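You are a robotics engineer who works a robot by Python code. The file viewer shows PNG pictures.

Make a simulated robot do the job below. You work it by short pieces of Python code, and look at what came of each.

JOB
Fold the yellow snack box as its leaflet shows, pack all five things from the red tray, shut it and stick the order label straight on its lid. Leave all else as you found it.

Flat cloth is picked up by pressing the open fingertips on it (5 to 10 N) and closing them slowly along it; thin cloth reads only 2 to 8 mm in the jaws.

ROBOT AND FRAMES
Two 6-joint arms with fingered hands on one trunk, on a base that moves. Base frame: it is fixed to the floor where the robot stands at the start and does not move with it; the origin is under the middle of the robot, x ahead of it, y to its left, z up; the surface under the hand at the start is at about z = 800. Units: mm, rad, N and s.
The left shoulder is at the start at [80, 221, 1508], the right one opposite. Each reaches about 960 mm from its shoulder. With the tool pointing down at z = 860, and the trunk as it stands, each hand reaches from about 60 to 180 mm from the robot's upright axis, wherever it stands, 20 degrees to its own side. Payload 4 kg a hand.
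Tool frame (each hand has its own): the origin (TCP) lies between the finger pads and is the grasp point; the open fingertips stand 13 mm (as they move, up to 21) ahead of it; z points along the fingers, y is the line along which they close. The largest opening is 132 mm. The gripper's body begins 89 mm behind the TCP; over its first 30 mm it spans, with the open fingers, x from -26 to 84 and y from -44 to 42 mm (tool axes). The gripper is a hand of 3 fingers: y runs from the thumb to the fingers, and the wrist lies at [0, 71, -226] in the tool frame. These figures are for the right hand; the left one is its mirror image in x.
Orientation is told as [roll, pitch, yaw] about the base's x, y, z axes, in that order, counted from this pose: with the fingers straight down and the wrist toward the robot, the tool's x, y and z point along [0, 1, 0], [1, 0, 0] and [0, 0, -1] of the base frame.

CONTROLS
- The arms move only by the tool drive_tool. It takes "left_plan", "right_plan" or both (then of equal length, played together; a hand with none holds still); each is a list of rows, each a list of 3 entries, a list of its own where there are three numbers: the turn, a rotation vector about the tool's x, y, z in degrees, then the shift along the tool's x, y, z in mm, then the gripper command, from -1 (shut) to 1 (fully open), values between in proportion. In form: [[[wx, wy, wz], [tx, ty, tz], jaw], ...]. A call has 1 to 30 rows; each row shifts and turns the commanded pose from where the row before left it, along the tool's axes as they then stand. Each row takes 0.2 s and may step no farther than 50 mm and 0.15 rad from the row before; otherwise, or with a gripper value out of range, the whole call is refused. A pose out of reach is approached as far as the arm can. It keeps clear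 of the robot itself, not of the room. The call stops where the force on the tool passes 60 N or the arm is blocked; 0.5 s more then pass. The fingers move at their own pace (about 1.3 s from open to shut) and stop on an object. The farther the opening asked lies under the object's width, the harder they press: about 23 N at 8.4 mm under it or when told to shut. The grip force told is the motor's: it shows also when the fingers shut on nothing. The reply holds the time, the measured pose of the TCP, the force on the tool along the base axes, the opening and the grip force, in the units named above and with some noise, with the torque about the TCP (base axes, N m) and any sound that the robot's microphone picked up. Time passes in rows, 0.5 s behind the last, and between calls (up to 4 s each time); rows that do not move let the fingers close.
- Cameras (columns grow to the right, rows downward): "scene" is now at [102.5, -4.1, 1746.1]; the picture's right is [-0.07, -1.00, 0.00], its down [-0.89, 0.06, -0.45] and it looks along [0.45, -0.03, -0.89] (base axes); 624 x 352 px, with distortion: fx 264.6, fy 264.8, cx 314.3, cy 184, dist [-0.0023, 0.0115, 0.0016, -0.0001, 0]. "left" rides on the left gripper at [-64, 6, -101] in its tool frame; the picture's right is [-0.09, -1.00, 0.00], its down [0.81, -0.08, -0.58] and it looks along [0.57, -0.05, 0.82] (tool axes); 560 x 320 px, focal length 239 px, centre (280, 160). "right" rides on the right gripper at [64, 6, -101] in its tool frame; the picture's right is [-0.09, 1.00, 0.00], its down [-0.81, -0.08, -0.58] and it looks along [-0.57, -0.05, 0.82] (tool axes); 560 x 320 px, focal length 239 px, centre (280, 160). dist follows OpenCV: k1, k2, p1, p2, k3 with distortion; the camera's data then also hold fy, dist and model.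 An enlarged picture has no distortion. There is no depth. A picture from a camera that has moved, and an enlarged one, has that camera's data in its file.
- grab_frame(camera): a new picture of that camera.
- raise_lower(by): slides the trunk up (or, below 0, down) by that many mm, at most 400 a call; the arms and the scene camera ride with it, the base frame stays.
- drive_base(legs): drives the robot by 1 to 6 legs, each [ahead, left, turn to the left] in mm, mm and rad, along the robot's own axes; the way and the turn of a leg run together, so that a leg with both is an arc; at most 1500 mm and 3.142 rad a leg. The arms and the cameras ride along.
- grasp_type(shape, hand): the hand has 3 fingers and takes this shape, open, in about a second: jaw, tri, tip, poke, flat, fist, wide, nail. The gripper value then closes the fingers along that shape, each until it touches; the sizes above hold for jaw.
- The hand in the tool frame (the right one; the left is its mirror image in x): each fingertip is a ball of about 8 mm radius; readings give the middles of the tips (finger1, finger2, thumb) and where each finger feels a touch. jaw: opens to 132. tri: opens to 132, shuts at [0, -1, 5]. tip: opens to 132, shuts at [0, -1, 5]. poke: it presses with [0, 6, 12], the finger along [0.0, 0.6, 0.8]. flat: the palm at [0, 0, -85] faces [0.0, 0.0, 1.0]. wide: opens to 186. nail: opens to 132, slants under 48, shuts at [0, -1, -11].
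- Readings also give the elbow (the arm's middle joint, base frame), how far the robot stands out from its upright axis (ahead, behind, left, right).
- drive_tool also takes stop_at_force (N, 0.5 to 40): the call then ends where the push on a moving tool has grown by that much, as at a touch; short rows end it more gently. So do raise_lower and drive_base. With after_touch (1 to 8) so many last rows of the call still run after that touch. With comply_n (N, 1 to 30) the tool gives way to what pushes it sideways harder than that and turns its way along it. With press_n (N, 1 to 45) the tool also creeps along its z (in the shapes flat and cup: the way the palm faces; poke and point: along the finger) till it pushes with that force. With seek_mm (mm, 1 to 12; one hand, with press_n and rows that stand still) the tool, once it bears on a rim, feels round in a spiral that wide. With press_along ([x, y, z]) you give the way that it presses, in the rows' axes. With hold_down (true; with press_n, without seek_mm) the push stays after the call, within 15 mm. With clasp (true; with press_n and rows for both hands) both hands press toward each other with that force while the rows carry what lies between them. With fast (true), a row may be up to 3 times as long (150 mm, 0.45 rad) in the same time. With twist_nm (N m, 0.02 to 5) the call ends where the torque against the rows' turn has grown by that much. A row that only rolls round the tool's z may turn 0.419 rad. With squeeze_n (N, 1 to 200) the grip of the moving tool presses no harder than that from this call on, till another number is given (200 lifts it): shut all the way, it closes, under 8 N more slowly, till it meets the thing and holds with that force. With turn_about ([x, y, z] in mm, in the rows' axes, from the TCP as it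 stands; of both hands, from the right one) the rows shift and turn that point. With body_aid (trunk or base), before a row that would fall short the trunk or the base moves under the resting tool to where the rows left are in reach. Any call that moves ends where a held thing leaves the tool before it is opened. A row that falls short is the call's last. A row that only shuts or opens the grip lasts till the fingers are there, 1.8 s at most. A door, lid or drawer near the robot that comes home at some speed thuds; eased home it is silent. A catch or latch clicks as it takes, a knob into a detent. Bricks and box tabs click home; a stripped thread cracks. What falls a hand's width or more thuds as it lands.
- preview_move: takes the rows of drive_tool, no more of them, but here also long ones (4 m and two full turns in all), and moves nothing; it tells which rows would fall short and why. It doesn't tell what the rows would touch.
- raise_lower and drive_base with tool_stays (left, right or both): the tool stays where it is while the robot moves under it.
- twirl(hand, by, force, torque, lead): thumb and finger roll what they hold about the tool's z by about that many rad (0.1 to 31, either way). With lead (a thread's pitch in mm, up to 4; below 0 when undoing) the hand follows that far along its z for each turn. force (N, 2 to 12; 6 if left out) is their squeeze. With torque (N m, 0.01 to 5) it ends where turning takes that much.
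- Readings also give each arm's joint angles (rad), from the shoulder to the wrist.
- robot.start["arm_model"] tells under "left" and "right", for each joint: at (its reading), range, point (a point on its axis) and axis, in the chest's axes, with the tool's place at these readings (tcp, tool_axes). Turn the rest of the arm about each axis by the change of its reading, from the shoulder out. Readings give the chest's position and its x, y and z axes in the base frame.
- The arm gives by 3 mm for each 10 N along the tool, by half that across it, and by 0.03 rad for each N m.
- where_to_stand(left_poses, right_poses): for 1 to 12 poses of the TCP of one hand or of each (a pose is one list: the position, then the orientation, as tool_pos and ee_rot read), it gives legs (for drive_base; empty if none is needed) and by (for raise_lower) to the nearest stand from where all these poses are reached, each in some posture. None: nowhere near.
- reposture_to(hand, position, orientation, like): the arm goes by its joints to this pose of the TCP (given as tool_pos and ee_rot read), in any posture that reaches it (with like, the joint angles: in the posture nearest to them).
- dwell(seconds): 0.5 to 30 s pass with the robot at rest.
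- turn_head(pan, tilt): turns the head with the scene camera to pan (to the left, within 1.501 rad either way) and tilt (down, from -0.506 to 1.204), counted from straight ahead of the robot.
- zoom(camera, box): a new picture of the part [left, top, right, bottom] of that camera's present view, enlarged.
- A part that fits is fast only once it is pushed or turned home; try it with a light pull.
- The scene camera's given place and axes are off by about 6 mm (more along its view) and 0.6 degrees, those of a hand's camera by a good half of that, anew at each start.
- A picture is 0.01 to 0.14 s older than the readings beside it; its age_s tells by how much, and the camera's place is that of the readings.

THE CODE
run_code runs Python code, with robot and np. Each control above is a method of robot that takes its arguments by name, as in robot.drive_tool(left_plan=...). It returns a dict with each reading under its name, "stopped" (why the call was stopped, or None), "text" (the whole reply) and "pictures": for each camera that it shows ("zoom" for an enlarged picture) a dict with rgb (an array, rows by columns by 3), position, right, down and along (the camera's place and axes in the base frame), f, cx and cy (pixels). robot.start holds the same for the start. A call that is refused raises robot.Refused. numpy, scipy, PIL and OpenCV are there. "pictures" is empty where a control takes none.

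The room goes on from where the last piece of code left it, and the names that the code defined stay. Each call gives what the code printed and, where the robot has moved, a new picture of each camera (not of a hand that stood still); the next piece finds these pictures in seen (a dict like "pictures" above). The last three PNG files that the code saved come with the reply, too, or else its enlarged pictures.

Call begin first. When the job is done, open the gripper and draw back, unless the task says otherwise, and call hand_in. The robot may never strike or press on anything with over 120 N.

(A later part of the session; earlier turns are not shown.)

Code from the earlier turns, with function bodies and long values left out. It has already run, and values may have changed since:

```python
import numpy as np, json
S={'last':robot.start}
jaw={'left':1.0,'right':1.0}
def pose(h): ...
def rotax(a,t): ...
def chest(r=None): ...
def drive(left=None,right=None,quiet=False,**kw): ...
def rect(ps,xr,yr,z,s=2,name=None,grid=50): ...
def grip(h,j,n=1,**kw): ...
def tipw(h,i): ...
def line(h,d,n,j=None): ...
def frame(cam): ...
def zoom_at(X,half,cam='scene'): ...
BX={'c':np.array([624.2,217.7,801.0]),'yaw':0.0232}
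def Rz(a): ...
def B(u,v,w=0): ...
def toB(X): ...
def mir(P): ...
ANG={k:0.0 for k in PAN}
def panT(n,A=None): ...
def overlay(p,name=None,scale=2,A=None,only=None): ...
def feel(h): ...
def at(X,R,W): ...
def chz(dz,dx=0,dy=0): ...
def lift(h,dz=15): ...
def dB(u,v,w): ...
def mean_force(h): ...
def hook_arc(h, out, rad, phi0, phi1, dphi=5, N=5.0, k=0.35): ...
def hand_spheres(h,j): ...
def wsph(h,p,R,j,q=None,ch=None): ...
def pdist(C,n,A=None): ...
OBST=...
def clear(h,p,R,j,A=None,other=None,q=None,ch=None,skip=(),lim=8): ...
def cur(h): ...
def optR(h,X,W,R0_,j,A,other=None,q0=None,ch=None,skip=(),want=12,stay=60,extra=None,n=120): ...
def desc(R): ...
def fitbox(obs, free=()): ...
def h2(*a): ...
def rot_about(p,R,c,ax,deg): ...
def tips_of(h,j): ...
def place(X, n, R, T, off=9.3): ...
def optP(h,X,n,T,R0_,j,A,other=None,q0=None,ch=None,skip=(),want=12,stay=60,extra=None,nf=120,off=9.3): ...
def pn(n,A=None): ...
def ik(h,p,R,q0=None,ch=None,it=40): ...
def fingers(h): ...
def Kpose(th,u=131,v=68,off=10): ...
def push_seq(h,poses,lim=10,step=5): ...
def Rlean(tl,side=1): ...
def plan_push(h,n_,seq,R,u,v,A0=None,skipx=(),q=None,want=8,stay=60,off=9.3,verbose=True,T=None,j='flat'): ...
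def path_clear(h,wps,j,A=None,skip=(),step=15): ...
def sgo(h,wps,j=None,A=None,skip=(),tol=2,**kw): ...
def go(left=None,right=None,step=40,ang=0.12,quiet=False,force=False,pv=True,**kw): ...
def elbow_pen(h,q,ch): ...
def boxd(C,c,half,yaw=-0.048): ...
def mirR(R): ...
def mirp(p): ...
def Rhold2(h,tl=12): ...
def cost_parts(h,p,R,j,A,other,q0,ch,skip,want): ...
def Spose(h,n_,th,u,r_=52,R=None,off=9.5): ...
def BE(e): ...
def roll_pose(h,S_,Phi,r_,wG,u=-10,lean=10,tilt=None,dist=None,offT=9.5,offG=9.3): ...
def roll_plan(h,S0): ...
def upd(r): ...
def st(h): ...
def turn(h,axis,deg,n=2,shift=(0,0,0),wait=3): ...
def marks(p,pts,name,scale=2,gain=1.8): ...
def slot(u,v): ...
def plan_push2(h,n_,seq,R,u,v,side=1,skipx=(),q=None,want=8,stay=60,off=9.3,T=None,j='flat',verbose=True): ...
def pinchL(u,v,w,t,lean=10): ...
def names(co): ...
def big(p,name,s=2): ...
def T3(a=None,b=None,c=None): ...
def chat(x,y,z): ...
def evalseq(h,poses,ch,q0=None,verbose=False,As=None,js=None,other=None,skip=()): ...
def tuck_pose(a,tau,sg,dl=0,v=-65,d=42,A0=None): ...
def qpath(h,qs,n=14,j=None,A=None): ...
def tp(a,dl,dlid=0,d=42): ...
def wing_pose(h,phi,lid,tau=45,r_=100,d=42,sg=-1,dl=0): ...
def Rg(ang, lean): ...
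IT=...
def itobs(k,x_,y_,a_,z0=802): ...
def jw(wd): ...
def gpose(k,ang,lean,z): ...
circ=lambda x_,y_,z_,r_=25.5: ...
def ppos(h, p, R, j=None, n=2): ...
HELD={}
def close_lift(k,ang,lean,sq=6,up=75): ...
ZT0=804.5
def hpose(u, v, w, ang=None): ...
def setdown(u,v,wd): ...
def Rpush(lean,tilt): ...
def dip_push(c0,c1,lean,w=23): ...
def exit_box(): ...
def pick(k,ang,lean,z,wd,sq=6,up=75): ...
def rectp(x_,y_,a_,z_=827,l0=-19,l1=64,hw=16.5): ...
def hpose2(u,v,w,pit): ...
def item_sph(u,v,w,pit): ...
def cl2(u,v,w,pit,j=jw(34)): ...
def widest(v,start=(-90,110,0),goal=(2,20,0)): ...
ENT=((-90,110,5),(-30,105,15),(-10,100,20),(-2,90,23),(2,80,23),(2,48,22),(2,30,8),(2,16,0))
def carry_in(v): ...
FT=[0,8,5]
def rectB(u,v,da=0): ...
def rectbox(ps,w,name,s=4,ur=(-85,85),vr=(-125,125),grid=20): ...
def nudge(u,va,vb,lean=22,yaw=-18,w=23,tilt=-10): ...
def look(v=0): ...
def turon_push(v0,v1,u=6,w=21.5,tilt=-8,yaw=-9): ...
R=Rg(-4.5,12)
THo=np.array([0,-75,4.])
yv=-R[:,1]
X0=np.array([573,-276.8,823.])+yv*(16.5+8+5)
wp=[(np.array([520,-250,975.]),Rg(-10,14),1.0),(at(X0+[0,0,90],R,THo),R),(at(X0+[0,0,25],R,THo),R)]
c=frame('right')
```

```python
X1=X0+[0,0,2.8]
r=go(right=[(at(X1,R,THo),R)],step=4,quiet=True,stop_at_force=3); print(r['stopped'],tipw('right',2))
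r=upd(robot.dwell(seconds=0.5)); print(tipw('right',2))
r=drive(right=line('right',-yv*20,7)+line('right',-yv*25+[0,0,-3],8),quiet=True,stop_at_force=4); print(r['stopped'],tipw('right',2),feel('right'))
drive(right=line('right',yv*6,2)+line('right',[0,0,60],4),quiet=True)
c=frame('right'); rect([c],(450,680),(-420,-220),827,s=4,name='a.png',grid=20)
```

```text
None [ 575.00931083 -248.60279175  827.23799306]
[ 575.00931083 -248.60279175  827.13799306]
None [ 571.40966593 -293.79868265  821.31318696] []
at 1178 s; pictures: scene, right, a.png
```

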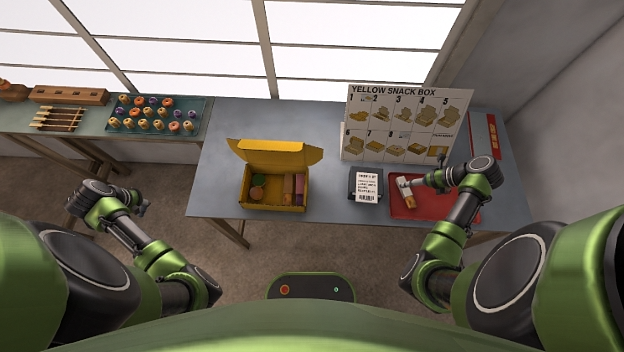

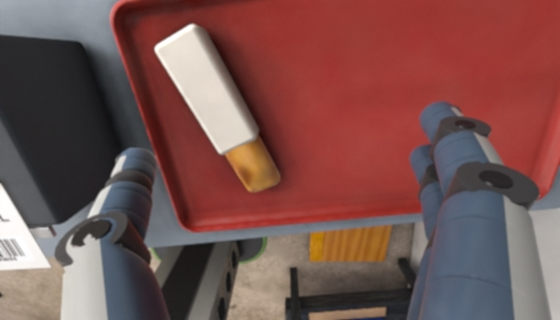

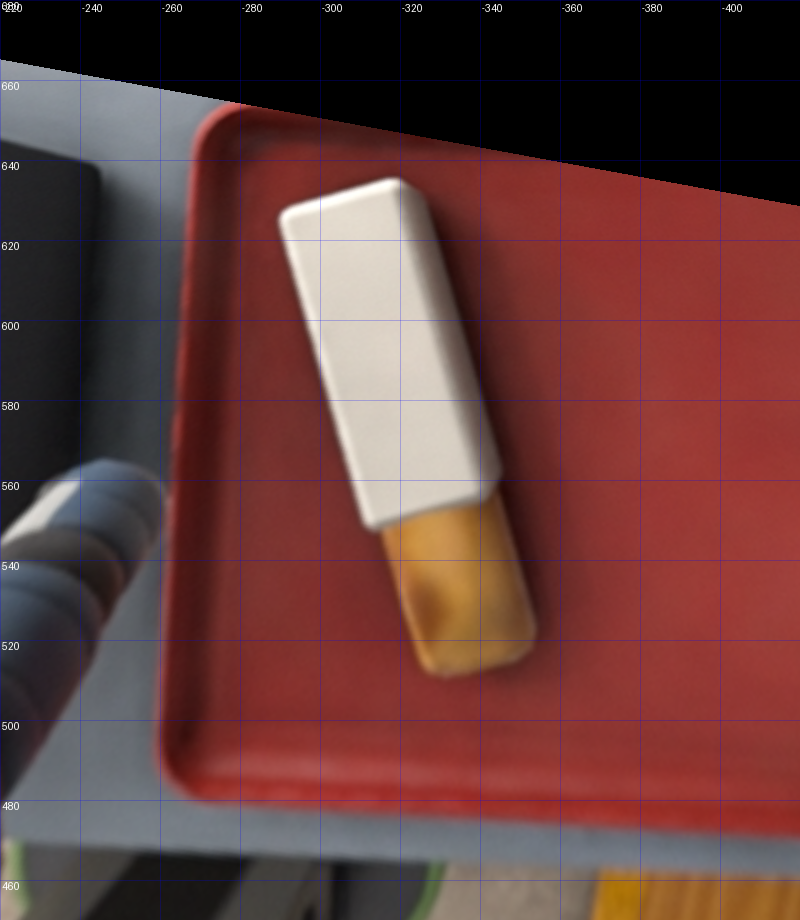

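```python
IT['white']=(569.3,-322.2,15.7); itobs('white',*IT['white'])
for dz in (0,40):
    P_=[gpose('white',15.7,10,z_) for z_ in (817,860,895)]; print(evalseq('right',P_,chz(dz))[:7])
print(S['last']['chest position'])
```

```text
(-0.0, 0.0, -1.81, 0.0, 0, array([ 0.54,  0.18,  0.  ,  1.22,  0.59, -1.81,  0.72]), array([ 0.54,  0.14,  0.  ,  1.5 ,  0.64, -2.01,  0.86]))
(0.1, 0.1, -1.69, 0.0, 0, array([ 0.54,  0.22,  0.  ,  1.03,  0.57, -1.69,  0.64]), array([ 0.54,  0.15,  0.  ,  1.36,  0.61, -1.91,  0.79]))
[102.4, 41.1, 1503.0]
at 1178 s; pictures: none, as the robot has not moved
```

```python
r=upd(robot.raise_lower(by=50)); print(r['chest position'],pose('right')[0])
p,R=gpose('white',15.7,10,817.5)
sgo('right',[(p+[0,0,62],R,jw(46))],j=jw(46),quiet=True)
c=frame('right'); marks(c,[rectp(*IT['white'])],'b.png',gain=1)
ok=pick('white',15.7,10,818.5,46,sq=7,up=60)
if ok: HELD['c']=HELD['c']+HELD['Rp'].T@np.array([0,0,ZT0-802])
```

```text
[104.1, 41.7, 1552.3] [ 563.8 -362.1  935.7]
clear (3.7, {'tray': (3.7, 'ftip')})
down None [ 0.1 -0.2  2. ] []
[  23.2 -491.9   23.7] F [-0.1  0.1  0. ] w 30.4 gf 7.0
['right_touch: [[11.2, 16.6, 5.2], [-11.4, 16.9, 4.8], [0.3, -16.5, 3.8]]']
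weight [-0.03  0.2   0.46] 30.4 6.8 ['right_touch: [[11.2, 16.9, 4.6], [-12.3, 16.0, 4.8], [0.6, -16.6, 4.2]]']
at 1192 s; pictures: scene, right, left, b.png
```

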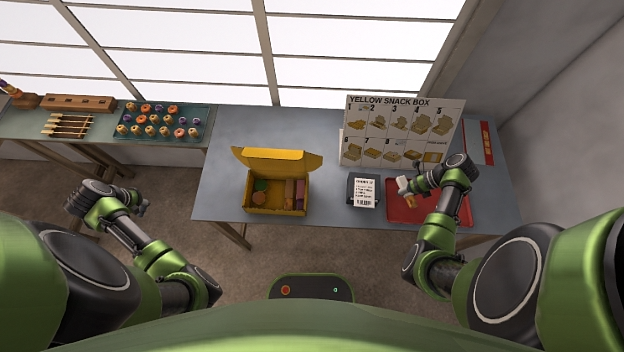

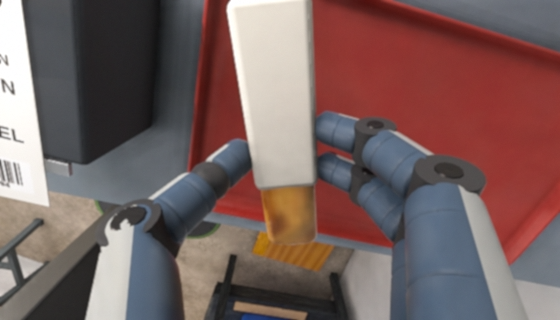

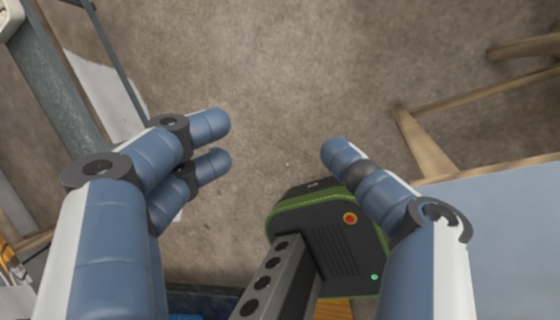

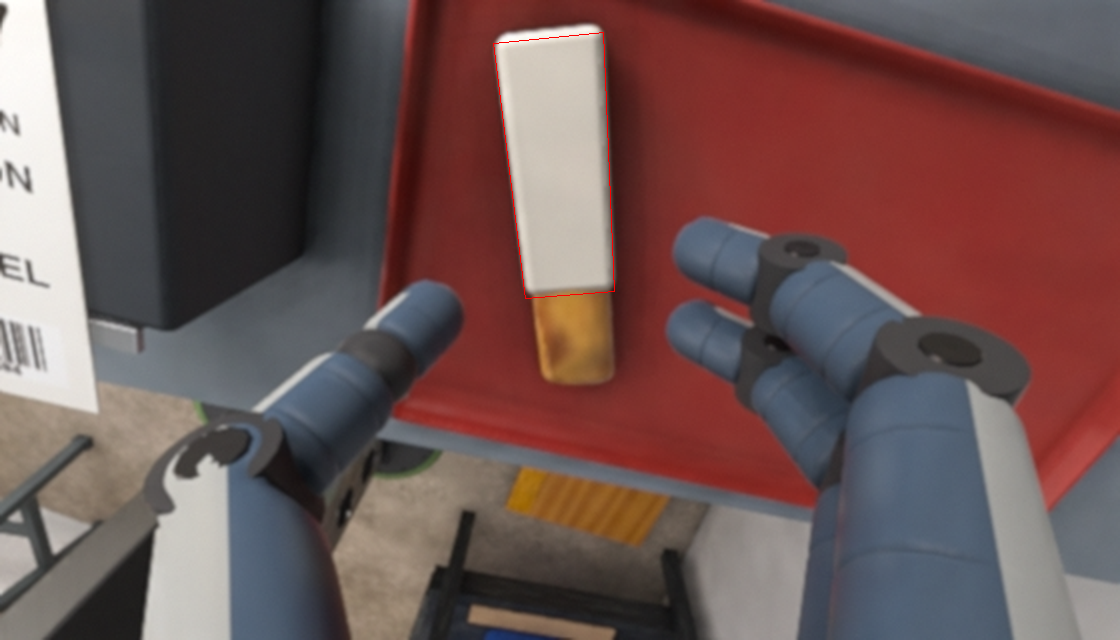

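```python
HELD['c']=HELD['c']+HELD['Rp'].T@(Rz(np.radians(15.7))@[2.5,0,0])
p_,R_=pose('right'); sgo('right',[(p_+[0,0,45],hpose(0,0,0,-20)[1])],j=jw(34),quiet=True)
def carry_in(v,mid=-20):
    p_,R_=pose('right')
    wp=[(np.array([p_[0],p_[1],965.]),R_),(np.array([510,-270,975.]),hpose(0,0,0,mid)[1]),hpose2(-95,-130,150,5),hpose2(-90,v,120,5)]
    sgo('right',wp,j=jw(34),step=25,quiet=True)
    wp=[hpose2(u,v,w,pt) for u,w,pt in ENT]
    r=sgo('right',wp,j=jw(34),step=10,ang=0.07,quiet=True,stop_at_force=3); print('in',r['stopped'])
    return not r['stopped']
print(clear('right',*hpose(5,15,1.3),jw(37),lim=8))
if carry_in(15) and setdown(5,15,37):
    lift('right',28); c=look(0)
```

```text
(-6.2, {'base': (5.4, 'ftip'), 'green': (5.0, 't2'), 'orange': (-6.2, 't2'), 'brown': (-4.2, 'f1')})
in None
set True [ 5.3 15.   3.5] [-1.5  0.4  0.1]
[ 1.7 14.9 24. ] F [-0.   0.4  0.2] w 35.9 gf 0.0
at 1217 s; pictures: scene, right, a.png
```

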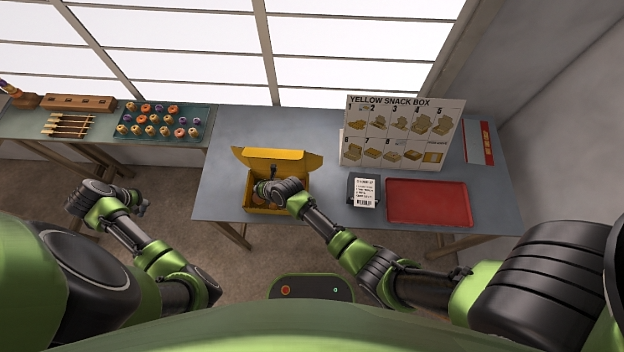

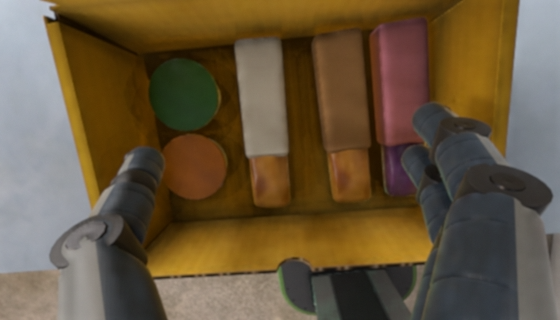

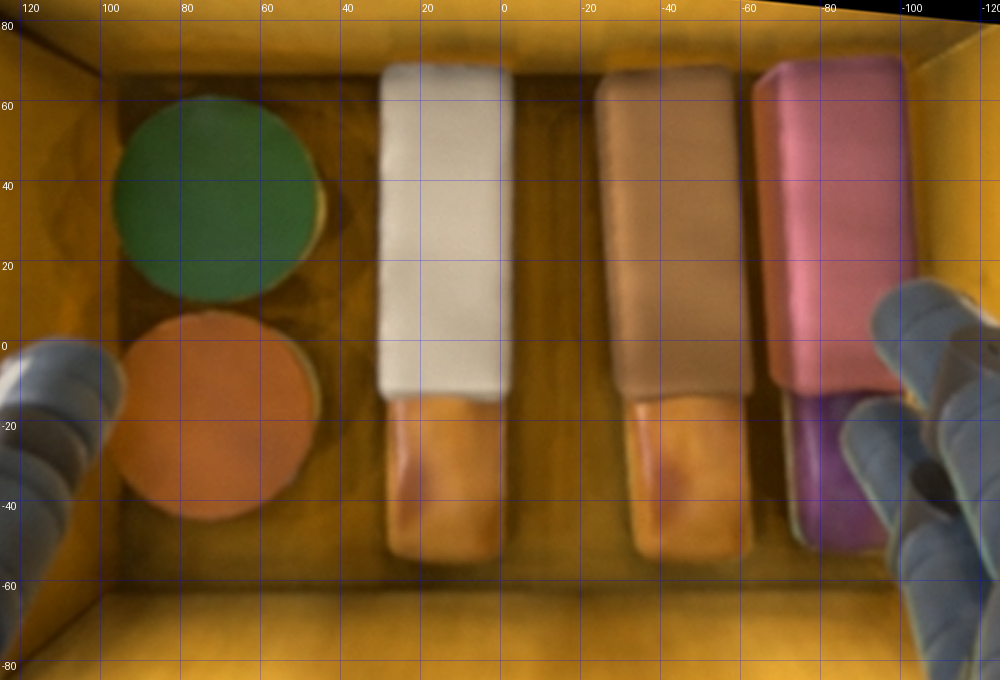

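```python
for k in ('green','orange','pink','brown','white'): OBST.pop(k,None)
OBST['goods']=(B(7,-3,13),[63,100,13,Rz(BX['yaw'])])
grip('right',-0.4,2,squeeze_n=200)
exit_box()
sgo('right',[(np.array([520,-130,1010.]),Rg(-10,25))],quiet=True)
x_,y_,th=S['last']['robot x, y, heading']; tg=B(-540,0,0); d=Rz(th).T@np.array([tg[0]-x_,tg[1]-y_,0]); print(tg,d)
r=upd(robot.drive_base(legs=[[float(d[0]),float(d[1]),0],[0,0,float(BX['yaw']-th)]])); print(r['stopped'],r['robot x, y, heading'],toB(np.r_[r['robot x, y, heading'][:2],801]))
r=upd(robot.raise_lower(by=32)); print(r['chest position'],r['trunk travel left (down, up)'],pose('right')[0],pose('left')[0])
ZB=zoom_at(B(60,0,120),86); big(ZB,'a.png'); overlay(ZB,'b.png')
```

```text
[ 39.50624993 205.96377133 801.        ] [-62.19375007 163.46377133   0.        ]
None [38.8, 199.1, -0.061] [-540.24540357   -6.89564521    0.        ]
[41.3, 203.1, 1582.4] [-836.0, 4.0] [ 445.8    2.  1046.2] [410.1 752.4 990.6]
at 1227 s; pictures: scene, right, left, a.png, b.png
```

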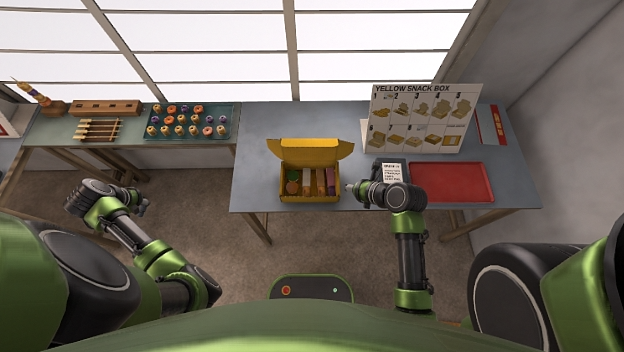

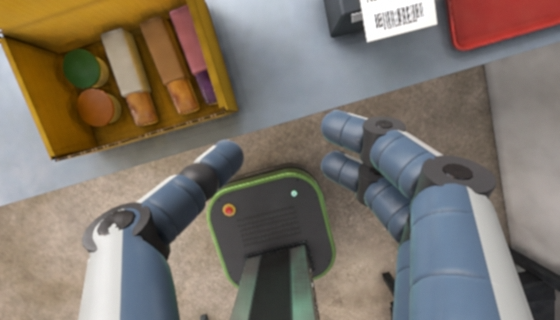

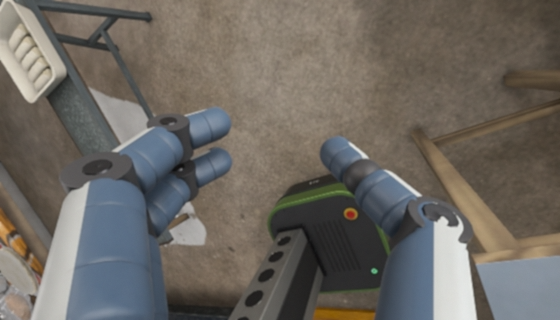

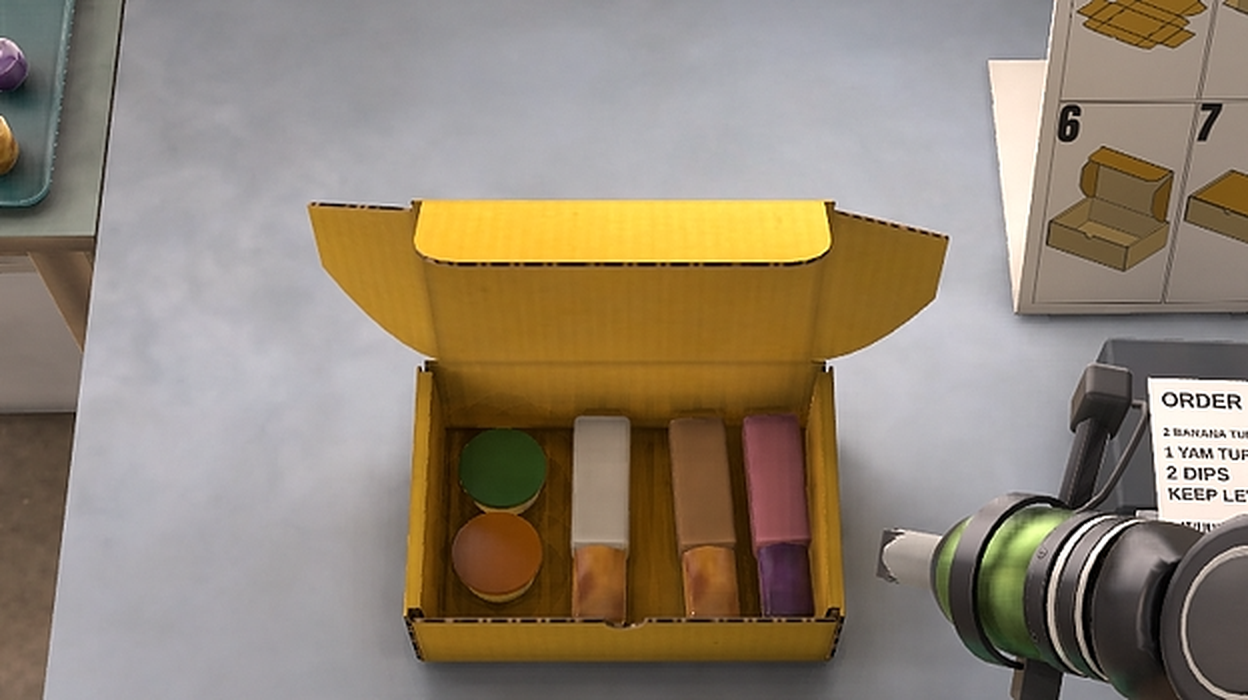

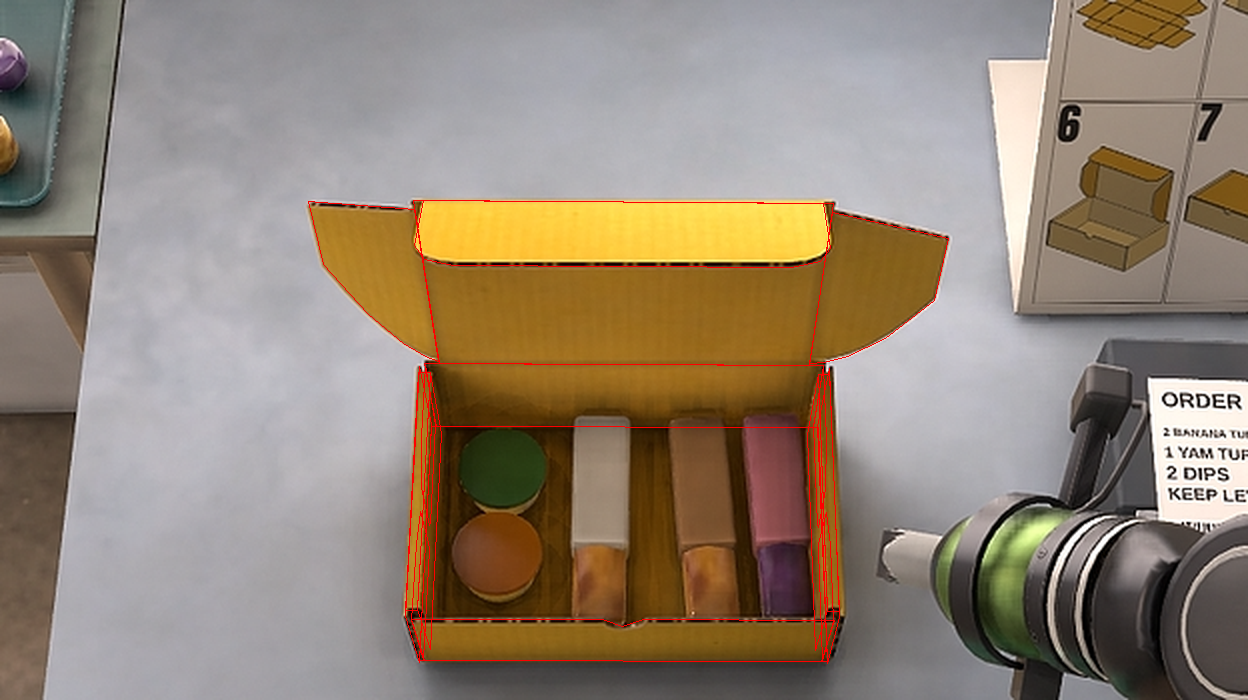

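```python
L0=float(ANG['lid'])
def wseq(h,tau,d0):
    p0=ANG['dL'] if h=='left' else ANG['dR']
    return [wing_pose(h,ph,li,tau,dl=dl) for ph,li,dl in ((p0,L0,d0),(20,L0,d0-5),(45,L0,14),(70,L0,8),(93,L0,3),(93,15,3),(93,30,3),(93,43,3))]
for h in ('right','left'):
  for tau in (30,38,45):
    for d0 in (22,30):
        P_=wseq(h,tau,d0); n_='dL' if h=='left' else 'dR'
        b=evalseq(h,P_,chest(),As=[p[2] for p in P_],js=-1,skip=[(n_,['ftip','ttip','f2','t2'])]); print(h,tau,d0,b)
```

```text
right 30 22 None
right 30 30 (0.1, 0.16, -0.45, 0.0, 0, array([ 0.11,  0.65,  0.  ,  0.61,  0.69, -1.84,  0.25]), array([-0.27, -0.21,  0.  ,  1.22,  2.22, -0.48, -0.51]), {'dR': (4.8, 'f1'), 'tuck': (6.4, 't0')})
right 38 22 None
right 38 30 (0.04, 0.18, -0.39, 0.0, 0, array([ 0.15,  0.63,  0.  ,  0.6 ,  0.77, -1.83,  0.14]), array([-0.29, -0.16,  0.  ,  1.06,  2.54, -0.62, -0.91]), {'dR': (4.7, 'f1')})
right 45 22 None
right 45 30 (0.09, 0.16, -0.44, 0.0, 0, array([ 0.18,  0.63,  0.  ,  0.55,  0.83, -1.8 ,  0.02]), array([-0.31, -0.09,  0.  ,  0.88,  2.7 , -0.8 , -1.15]), {'dR': (4.7, 'f1')})
left 30 22 None
left 30 30 None
left 38 22 None
left 38 30 None
left 45 22 None
left 45 30 None
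at 1227 s; pictures: none, as the robot has not moved
```

```python
def wseq(h,tau,d0,r_=100):
    p0=ANG['dL'] if h=='left' else ANG['dR']
    return [wing_pose(h,ph,li,tau,r_=r_,dl=dl) for ph,li,dl in ((p0,L0,d0),(20,L0,d0-5),(45,L0,14),(70,L0,8),(93,L0,3),(93,15,3),(93,30,3),(93,43,3))]
for dx in (15,30,45):
 for tau in (35,45):
  for d0 in (28,36):
    o=[]
    for h in ('right','left'):
        P_=wseq(h,tau,d0); n_='dL' if h=='left' else 'dR'
        b=evalseq(h,P_,chz(0,*dB(dx,0,0)[:2]),As=[p[2] for p in P_],js=-1,skip=[(n_,['ftip','ttip','f2','t2'])]); o.append((b[:4],b[5][[3,5]].tolist(),b[7]) if b else None)
    print(dx,tau,d0,o)
```

```text
15 35 28 [((0.03, 0.12, -0.39, 0.0), [0.71, -1.89], {'dR': (5.4, 'f1')}), None]
15 35 36 [((0.03, 0.16, -0.39, 0.0), [0.88, -1.85], {'dR': (2.9, 'f1')}), None]
15 45 28 [((0.08, 0.13, -0.43, 0.0), [0.64, -1.86], {'dR': (5.4, 'f1')}), None]
15 45 36 [((0.08, 0.13, -0.43, 0.0), [0.85, -1.81], {'dR': (2.9, 'f1')}), None]
30 35 28 [((0.02, 0.08, -0.37, 0.0), [0.83, -1.93], {'dR': (5.4, 'f1')}), None]
30 35 36 [((0.02, 0.13, -0.37, 0.0), [0.97, -1.87], {'dR': (2.9, 'f1')}), None]
30 45 28 [((0.07, 0.1, -0.42, 0.0), [0.77, -1.9], {'dR': (5.4, 'f1')}), None]
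30 45 36 [((0.07, 0.1, -0.42, 0.0), [0.94, -1.84], {'dR': (2.9, 'f1')}), None]
45 35 28 [((0.01, 0.05, -0.36, 0.0), [0.93, -1.96], {'dR': (5.4, 'f1')}), None]
45 35 36 [((0.0, 0.11, -0.36, 0.0), [1.05, -1.9], {'dR': (2.9, 'f1')}), ((0.03, 0.09, -0.38, 0.0), [0.45, -1.92], {'dL': (2.9, 'f1')})]
45 45 28 [((0.05, 0.05, -0.41, 0.0), [0.87, -1.93], {'dR': (5.4, 'f1')}), None]
45 45 36 [((0.05, 0.05, -0.41, 0.0), [1.02, -1.86], {'dR': (2.9, 'f1')}), None]
at 1227 s; pictures: none, as the robot has not moved
```

```python
def wseq(h,tau,dls,sg,r_=100):
    p0=ANG['dL'] if h=='left' else ANG['dR']
    return [wing_pose(h,ph,li,tau,r_=r_,dl=dl,sg=sg) for (ph,li),dl in zip(((p0,L0),(20,L0),(45,L0),(70,L0),(93,L0),(93,15),(93,30),(93,43)),dls)]
for dx in (-20,0,40):
 for tau in (20,32,45):
  for dls in ((15,12,5,-5,-15,-15,-15,-15),(15,12,8,5,0,0,0,0)):
    h='left'; P_=wseq(h,tau,dls,1); n_='dL'
    b=evalseq(h,P_,chz(0,*dB(dx,0,0)[:2]),As=[p[2] for p in P_],js=-1,skip=[(n_,['ftip','ttip','f2','t2'])]); print(dx,tau,dls[-1],b)
```

```text
-20 20 -15 (-16.03, 0.0, 1.46, 142.2, 0, array([ 0.02,  0.48,  0.  ,  0.98,  0.44, -0.89,  3.  ]), array([-0.58, -0.07,  0.  ,  1.22,  1.74,  1.14,  3.  ]), {'tuck': (-5.8, 'f0')})
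-20 20 0 (-16.21, 0.0, 1.64, 142.2, 0, array([ 0.02,  0.48,  0.  ,  0.98,  0.44, -0.89,  3.  ]), array([-0.59, -0.04,  0.  ,  1.28,  1.96,  1.27,  3.  ]), {'tuck': (-6.1, 'f0')})
-20 32 -15 (-17.16, 0.0, 1.32, 154.9, 0, array([ 0.1 ,  0.52,  0.  ,  0.85,  0.72, -0.89,  2.85]), array([-0.56, -0.12,  0.  ,  1.32,  1.69,  1.09,  3.  ]), {'tuck': (6.7, 'f0')})
-20 32 0 (-12.65, 0.0, 1.53, 107.7, 0, array([ 0.1 ,  0.52,  0.  ,  0.85,  0.72, -0.89,  2.85]), array([-0.57, -0.09,  0.  ,  1.36,  1.89,  1.23,  3.  ]), {'tuck': (-0.1, 'f0')})
-20 45 -15 (-12.68, 0.0, 1.15, 111.8, 0, array([ 0.17,  0.62,  0.  ,  0.56,  1.06, -0.9 ,  2.63]), array([-0.54, -0.16,  0.  ,  1.4 ,  1.64,  1.05,  3.  ]), {'dL': (7.8, 't1')})
-20 45 0 (-14.45, 0.0, 1.41, 126.9, 0, array([ 0.17,  0.62,  0.  ,  0.56,  1.06, -0.9 ,  2.63]), array([-0.57, -0.12,  0.  ,  1.43,  1.83,  1.22,  3.  ]), {'dL': (7.8, 't1')})
0 20 -15 None
0 20 0 None
0 32 -15 (-17.38, 0.0, 1.34, 156.9, 0, array([ 0.1 ,  0.44,  0.  ,  0.97,  0.7 , -0.93,  2.89]), array([-0.59, -0.16,  0.  ,  1.36,  1.7 ,  1.12,  3.  ]), {'tuck': (6.7, 'f0')})
0 32 0 (-12.91, 0.0, 1.56, 110.0, 0, array([ 0.1 ,  0.44,  0.  ,  0.97,  0.7 , -0.93,  2.89]), array([-0.61, -0.13,  0.  ,  1.4 ,  1.9 ,  1.27,  3.  ]), {'tuck': (-0.1, 'f0')})
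0 45 -15 (-12.81, 0.0, 1.17, 112.9, 0, array([ 0.18,  0.51,  0.  ,  0.75,  1.  , -0.95,  2.72]), array([-0.58, -0.2 ,  0.  ,  1.43,  1.65,  1.09,  3.  ]), {'dL': (7.8, 't1')})
0 45 0 (-14.65, 0.0, 1.44, 128.6, 0, array([ 0.18,  0.51,  0.  ,  0.75,  1.  , -0.95,  2.72]), array([-0.6 , -0.16,  0.  ,  1.46,  1.83,  1.25,  3.  ]), {'dL': (7.8, 't1')})
40 20 -15 None
40 20 0 None
40 32 -15 (-17.49, 0.0, 1.38, 157.6, 0, array([ 0.11,  0.3 ,  0.  ,  1.18,  0.67, -0.99,  2.94]), array([-0.68, -0.24,  0.  ,  1.43,  1.73,  1.2 ,  3.  ]), {'tuck': (6.7, 'f0')})
40 32 0 (-13.1, 0.0, 1.61, 111.4, 0, array([ 0.11,  0.3 ,  0.  ,  1.18,  0.67, -0.99,  2.94]), array([-0.68, -0.2 ,  0.  ,  1.48,  1.92,  1.33,  3.  ]), {'tuck': (-0.1, 'f0')})
40 45 -15 (-13.18, 0.0, 1.21, 116.2, 0, array([ 0.19,  0.36,  0.  ,  1.  ,  0.95, -1.01,  2.8 ]), array([-0.67, -0.27,  0.  ,  1.5 ,  1.67,  1.17,  3.  ]), {'dL': (7.8, 't1')})
40 45 0 (-15.18, 0.0, 1.49, 133.4, 0, array([ 0.19,  0.36,  0.  ,  1.  ,  0.95, -1.01,  2.8 ]), array([-0.67, -0.22,  0.  ,  1.53,  1.84,  1.33,  3.  ]), {'dL': (7.8, 't1')})
at 1227 s; pictures: none, as the robot has not moved
```

```python
def wing_pose2(h,phi,lid,tau,al=0,be=0,r_=100,d=42):
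    s=1 if h=='left' else -1; p,R,A=wing_pose(h,phi,lid,tau,r_=r_,d=d); X=p+R@[0,0,4.3]
    Rt,_=panT('dL' if s>0 else 'dR',A); ax=np.cross(s*Rt[:,1],Rt[:,2])
    R=rotax(R[:,0]*np.sign(R[:,0]@ax),np.radians(al))@rotax(R[:,2]*np.sign(R[:,2]@ax),np.radians(be))@R
    return at(X,R,[0,0,4.3]),R,A
qL=[0.15,0.63,0,0.6,0.77,-1.83,0.14]
for dx in (15,30,45):
  for tau in (30,40,50):
    o=[]
    for al,be in ((25,10),(32,10),(32,20),(38,15)):
        p,R,A=wing_pose2('left',ANG['dL'],L0,tau,al,be); q,e=ik('left',p,R,qL,chz(0,*dB(dx,0,0)[:2])); o.append((round(float(e)),round(float(q[3]),2),round(float(q[5]),2)))
    print(dx,tau,o)
print(np.round(q,2), clear('left',p,R,jw(30),A,lim=12))
```

```text
15 30 [(0, 0.44, -1.8), (0, 0.74, -1.82), (0, 0.68, -1.82), (0, 0.86, -1.78)]
15 40 [(17, 0.3, -1.79), (1, 0.3, -1.72), (6, 0.3, -1.76), (0, 0.57, -1.76)]
15 50 [(39, 0.3, -1.85), (23, 0.3, -1.78), (29, 0.3, -1.82), (14, 0.3, -1.74)]
30 30 [(0, 0.64, -1.88), (0, 0.86, -1.86), (0, 0.8, -1.87), (0, 0.96, -1.81)]
30 40 [(8, 0.3, -1.81), (0, 0.56, -1.82), (0, 0.43, -1.82), (0, 0.72, -1.81)]
30 50 [(30, 0.3, -1.87), (15, 0.3, -1.79), (20, 0.3, -1.84), (5, 0.3, -1.76)]
45 30 [(0, 0.78, -1.94), (0, 0.95, -1.89), (0, 0.91, -1.9), (0, 1.04, -1.84)]
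45 40 [(0, 0.37, -1.85), (0, 0.71, -1.88), (0, 0.63, -1.89), (0, 0.83, -1.85)]
45 50 [(21, 0.3, -1.88), (6, 0.3, -1.81), (11, 0.3, -1.85), (0, 0.46, -1.82)]
[ 0.24  0.61  0.    0.46  0.8  -1.82 -0.47] (6.0, {'dL': (6.0, 'ftip')})
at 1227 s; pictures: none, as the robot has not moved
```

```python
r=upd(robot.drive_base(legs=[[22,6,0]])); print(r['robot x, y, heading'],toB(np.r_[r['robot x, y, heading'][:2],801]),r['chest position'])
TAU=33
def WS(h):
    ph=[ANG['dL'],3,24,44,62,78,94] if h=='left' else [ANG['dR'],15,30,46,62,78,94]
    al=[31,24,19,14,10,6,3] if h=='left' else [24,21,18,14,10,6,3]; be=[10,8,6,4,3,2,0]
    return [wing_pose2(h,a,L0,TAU,b,c) for a,b,c in zip(ph,al,be)]+[wing_pose2(h,94,li,TAU,3,0) for li in (7,15,23,31,39,46)]
PRE={}
for h in ('right','left'):
    P_=WS(h); n_='dL' if h=='left' else 'dR'
    zn=wing_pose(h,ANG[n_],L0,TAU)[1][:,2]; PRE[h]=(P_[0][0]-zn*48,P_[0][1])
    b=evalseq(h,[PRE[h]+(ANG,)]+P_,chest(),q0=qL,As=[ANG]+[p[2] for p in P_],js=[jw(36)]*2+[-1]*len(P_),skip=[(n_,['ftip','ttip','f2','t2'])]); print(h,b,np.round(toB(PRE[h][0])))
print(S['last']['right_joint angles'],S['last']['left_joint angles'])
```

```text
[61.8, 207.0, -0.063] [-517.82554714    2.52560936    0.        ] [67.3, 208.8, 1582.5]
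right (0.0, 0.01, -0.35, 0.0, 0, array([ 0.19,  0.4 ,  0.  ,  1.14,  0.64, -2.  ,  0.06]), array([-0.33, -0.23,  0.  ,  1.15,  2.58, -0.55, -0.94]), {'dR': (7.5, 'f1')}) [  89. -175.  214.]
left (-0.03, 0.05, -0.32, 0.0, 0, array([ 0.16,  0.58,  0.  ,  0.83,  0.52, -1.96, -0.33]), array([-0.37, -0.22,  0.  ,  1.14,  2.64, -0.53, -0.98]), {'dL': (6.6, 'f1')}) [113. 172. 211.]
[0.014, -0.408, 0.0, 2.169, 0.642, -1.276, 1.539] [0.899, 0.003, 0.0, 1.721, 0.307, -1.503, 1.6]
at 1228 s; pictures: scene, right, left
```

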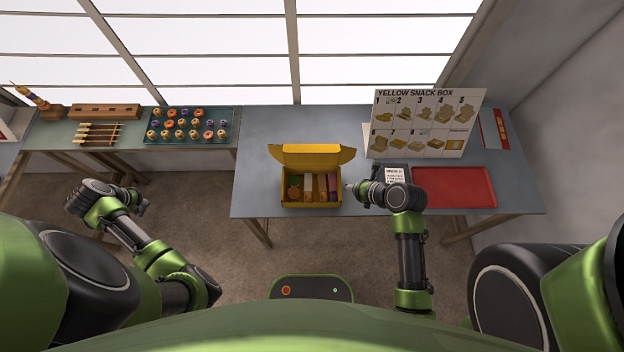

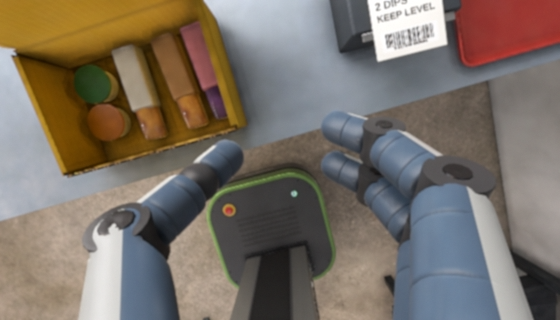

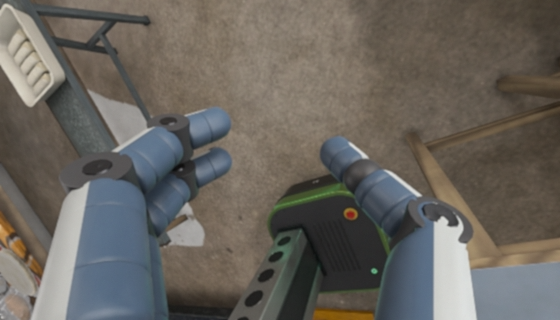

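```python
def WS(h,ae=-12):
    ph=[ANG['dL'],3,24,44,62,78,94] if h=='left' else [ANG['dR'],15,30,46,62,78,94]
    al=[31,24,19,14,8,2,-4] if h=='left' else [28,23,18,14,8,2,-4]; be=[12,9,6,4,3,2,0]
    return [wing_pose2(h,a,L0,TAU,b,c) for a,b,c in zip(ph,al,be)]+[wing_pose2(h,94,li,TAU,a,0) for li,a in zip((7,15,23,31,39,46),(-8,ae,ae,ae,ae,ae))]
for ae in (-12,-18):
  for h in ('right','left'):
    P_=WS(h,ae); n_='dL' if h=='left' else 'dR'
    zn=wing_pose(h,ANG[n_],L0,70)[1][:,2]; PRE[h]=(P_[0][0]-zn*45,P_[0][1])
    b=evalseq(h,[PRE[h]+(ANG,)]+P_,chest(),q0=qL,As=[ANG]+[p[2] for p in P_],js=[jw(36)]*2+[-1]*len(P_),skip=[(n_,['ftip','ttip','f2','t2'])]); print(h,b,np.round(toB(PRE[h][0])))
QP={h:ik(h,*PRE[h],qL)[0] for h in PRE}
for h in PRE:
    mid=QP[h]+np.array([0.25,-0.15,0,0.35,0,0.15,0.3]); W,wo=qpath(h,[mid,QP[h]],j=jw(36)); print(h,wo,np.round([toB(w[0]) for w in W]).tolist())
```

```text
right (0.1, 0.1, -0.85, 0.0, 0, array([ 0.23,  0.36,  0.  ,  1.12,  0.65, -1.91,  0.01]), array([-0.02, -0.19,  0.  ,  1.08,  1.98, -0.95, -0.54]), {'dR': (6.7, 'f1')}) [  86. -191.  189.]
left (0.15, 0.15, -0.81, 0.0, 0, array([ 0.19,  0.66,  0.  ,  0.6 ,  0.51, -1.85, -0.39]), array([-0.07, -0.19,  0.  ,  1.08,  2.01, -0.92, -0.56]), {'dL': (6.4, 'f1')}) [116. 187. 186.]
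right (0.1, 0.1, -1.01, 0.0, 0, array([ 0.23,  0.36,  0.  ,  1.12,  0.65, -1.91,  0.01]), array([ 0.08, -0.15,  0.  ,  1.02,  1.85, -1.12, -0.5 ]), {'dR': (5.3, 't1')}) [  86. -191.  189.]
left (0.15, 0.15, -0.99, 0.0, 0, array([ 0.19,  0.66,  0.  ,  0.6 ,  0.51, -1.85, -0.39]), array([ 0.03, -0.15,  0.  ,  1.03,  1.88, -1.09, -0.5 ]), {'dL': (5.3, 't1')}) [116. 187. 186.]
right {'dR': (12.4, 'ttip')} [[-63.0, -190.0, 231.0], [-31.0, -215.0, 222.0], [-0.0, -240.0, 217.0], [28.0, -267.0, 214.0], [53.0, -295.0, 215.0], [74.0, -324.0, 220.0], [90.0, -354.0, 229.0], [99.0, -272.0, 204.0], [90.0, -191.0, 187.0]]
left {'dL': (13.5, 'ttip')} [[-144.0, 580.0, 184.0], [-102.0, 577.0, 178.0], [-58.0, 567.0, 175.0], [-15.0, 550.0, 173.0], [27.0, 526.0, 173.0], [65.0, 495.0, 175.0], [100.0, 459.0, 180.0], [129.0, 418.0, 187.0], [151.0, 373.0, 198.0], [145.0, 278.0, 186.0], [120.0, 188.0, 185.0]]
at 1228 s; pictures: none, as the robot has not moved
```

```python
grip('left',jw(36),2,squeeze_n=200); grip('right',jw(36),2,squeeze_n=200)
for h in ('right','left'):
    mid=QP[h]+np.array([0.25,-0.15,0,0.35,0,0.15,0.3]); pre2=ik(h,PRE[h][0]+dB(0,25 if h=='left' else -25,0),PRE[h][1],QP[h])[0]
    W,wo=qpath(h,[mid,pre2]); go(**{h:W},pv=False,quiet=True); sgo(h,[PRE[h]],quiet=True); ppos(h,*PRE[h]); print(h,np.round(pose(h)[0]-PRE[h][0],1),S['last'][h+'_joint angles'])
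overlay(frame('left'),'a.png',only=['dL','lid','tuck']); overlay(frame('right'),'b.png',only=['dR','lid','tuck'])
```

```text
right [1.7 0.2 0.9] [0.223, 0.356, 0.0, 1.143, 0.646, -1.908, 0.026]
left [-1.6  1.4 -0.8] [0.192, 0.63, 0.0, 0.67, 0.503, -1.888, -0.382]
at 1246 s; pictures: scene, right, left, a.png, b.png
```

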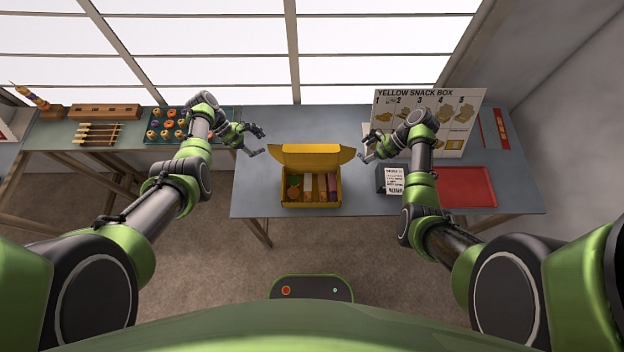

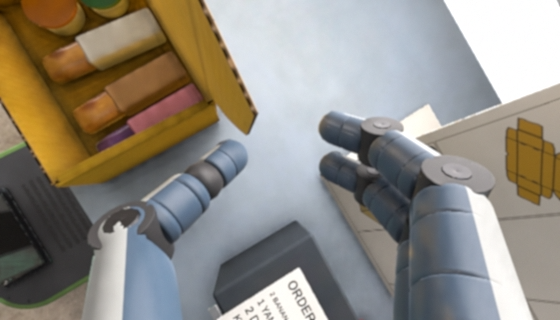

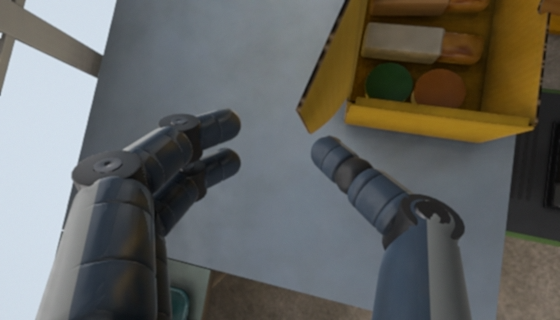

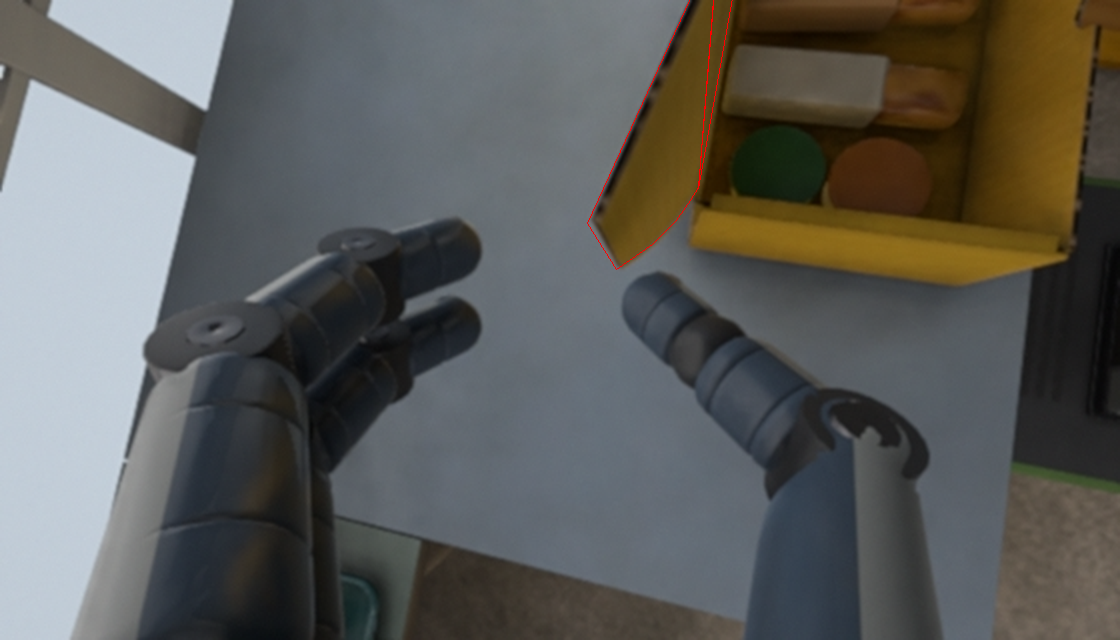

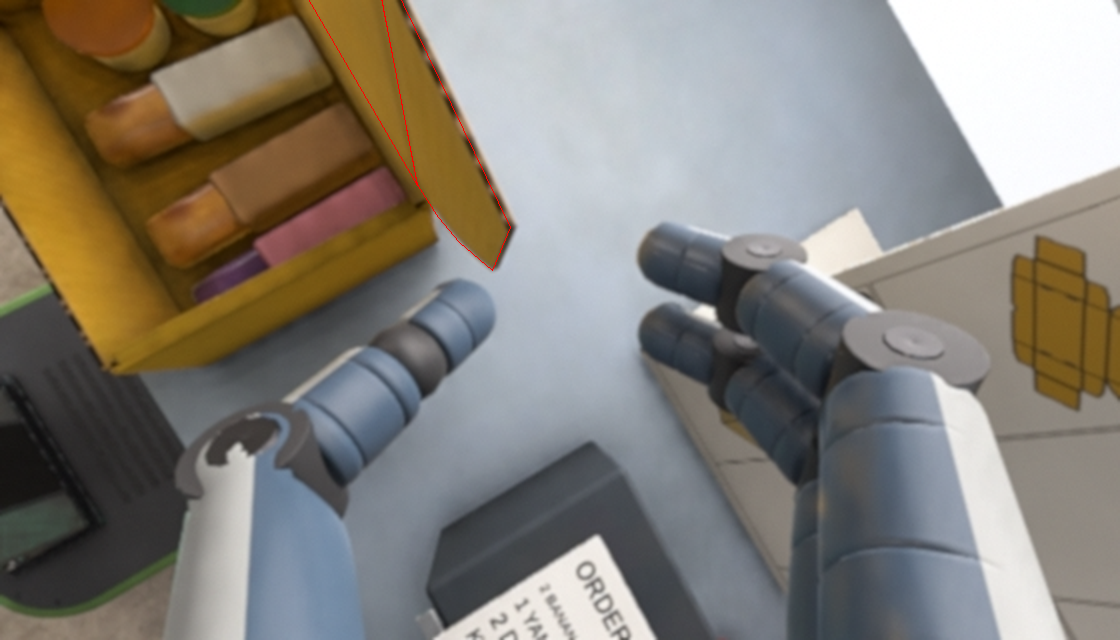

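```python
WL,WR=WS('left'),WS('right')
def st2():
    r=upd(robot.dwell(seconds=0.5))
    for h in ('left','right'): print('  ',h[0],np.round(toB(pose(h)[0]),1),'F',np.round(Rz(BX['yaw']).T@mean_force(h),1),'w',r[h+'_width'],end='')
    print()
r=go(left=[WL[0][:2]],right=[WR[0][:2]],step=8,quiet=True); st2(); print(feel('left'),feel('right'))
jaw['left']=jaw['right']=-1
r=drive(left=line('left',[0,0,0],5),right=line('right',[0,0,0],5),quiet=True); st2(); print(feel('left'),feel('right'))
overlay(frame('left'),'a.png',only=['dL','lid','tuck','SL']); overlay(frame('right'),'b.png',only=['dR','lid','tuck','SR']); overlay(zoom_at(B(40,0,110),80),'c.png')
```

```text
l [100.7 145.8 173.3] F [-0.1 -0.   0.6] w 36.4   r [  84.9 -150.6  173.3] F [-0.3  0.4  0.1] w 36.6
[] []
   l [100.6 145.4 173.1] F [-0.7 -1.5  0.5] w 2.8   r [  85.1 -151.1  173.6] F [-0.3  1.6  0.1] w 2.4
['left_touch: [[-11.7, 1.5, 2.6], [12.1, 4.2, 1.8], [-1.4, -3.3, 6.3]]'] ['right_touch: [[10.9, 2.8, 2.8], [-12.4, 7.7, 1.9], [1.2, 0.1, 4.7]]']
at 1252 s; pictures: scene, right, left, a.png, b.png, c.png
```

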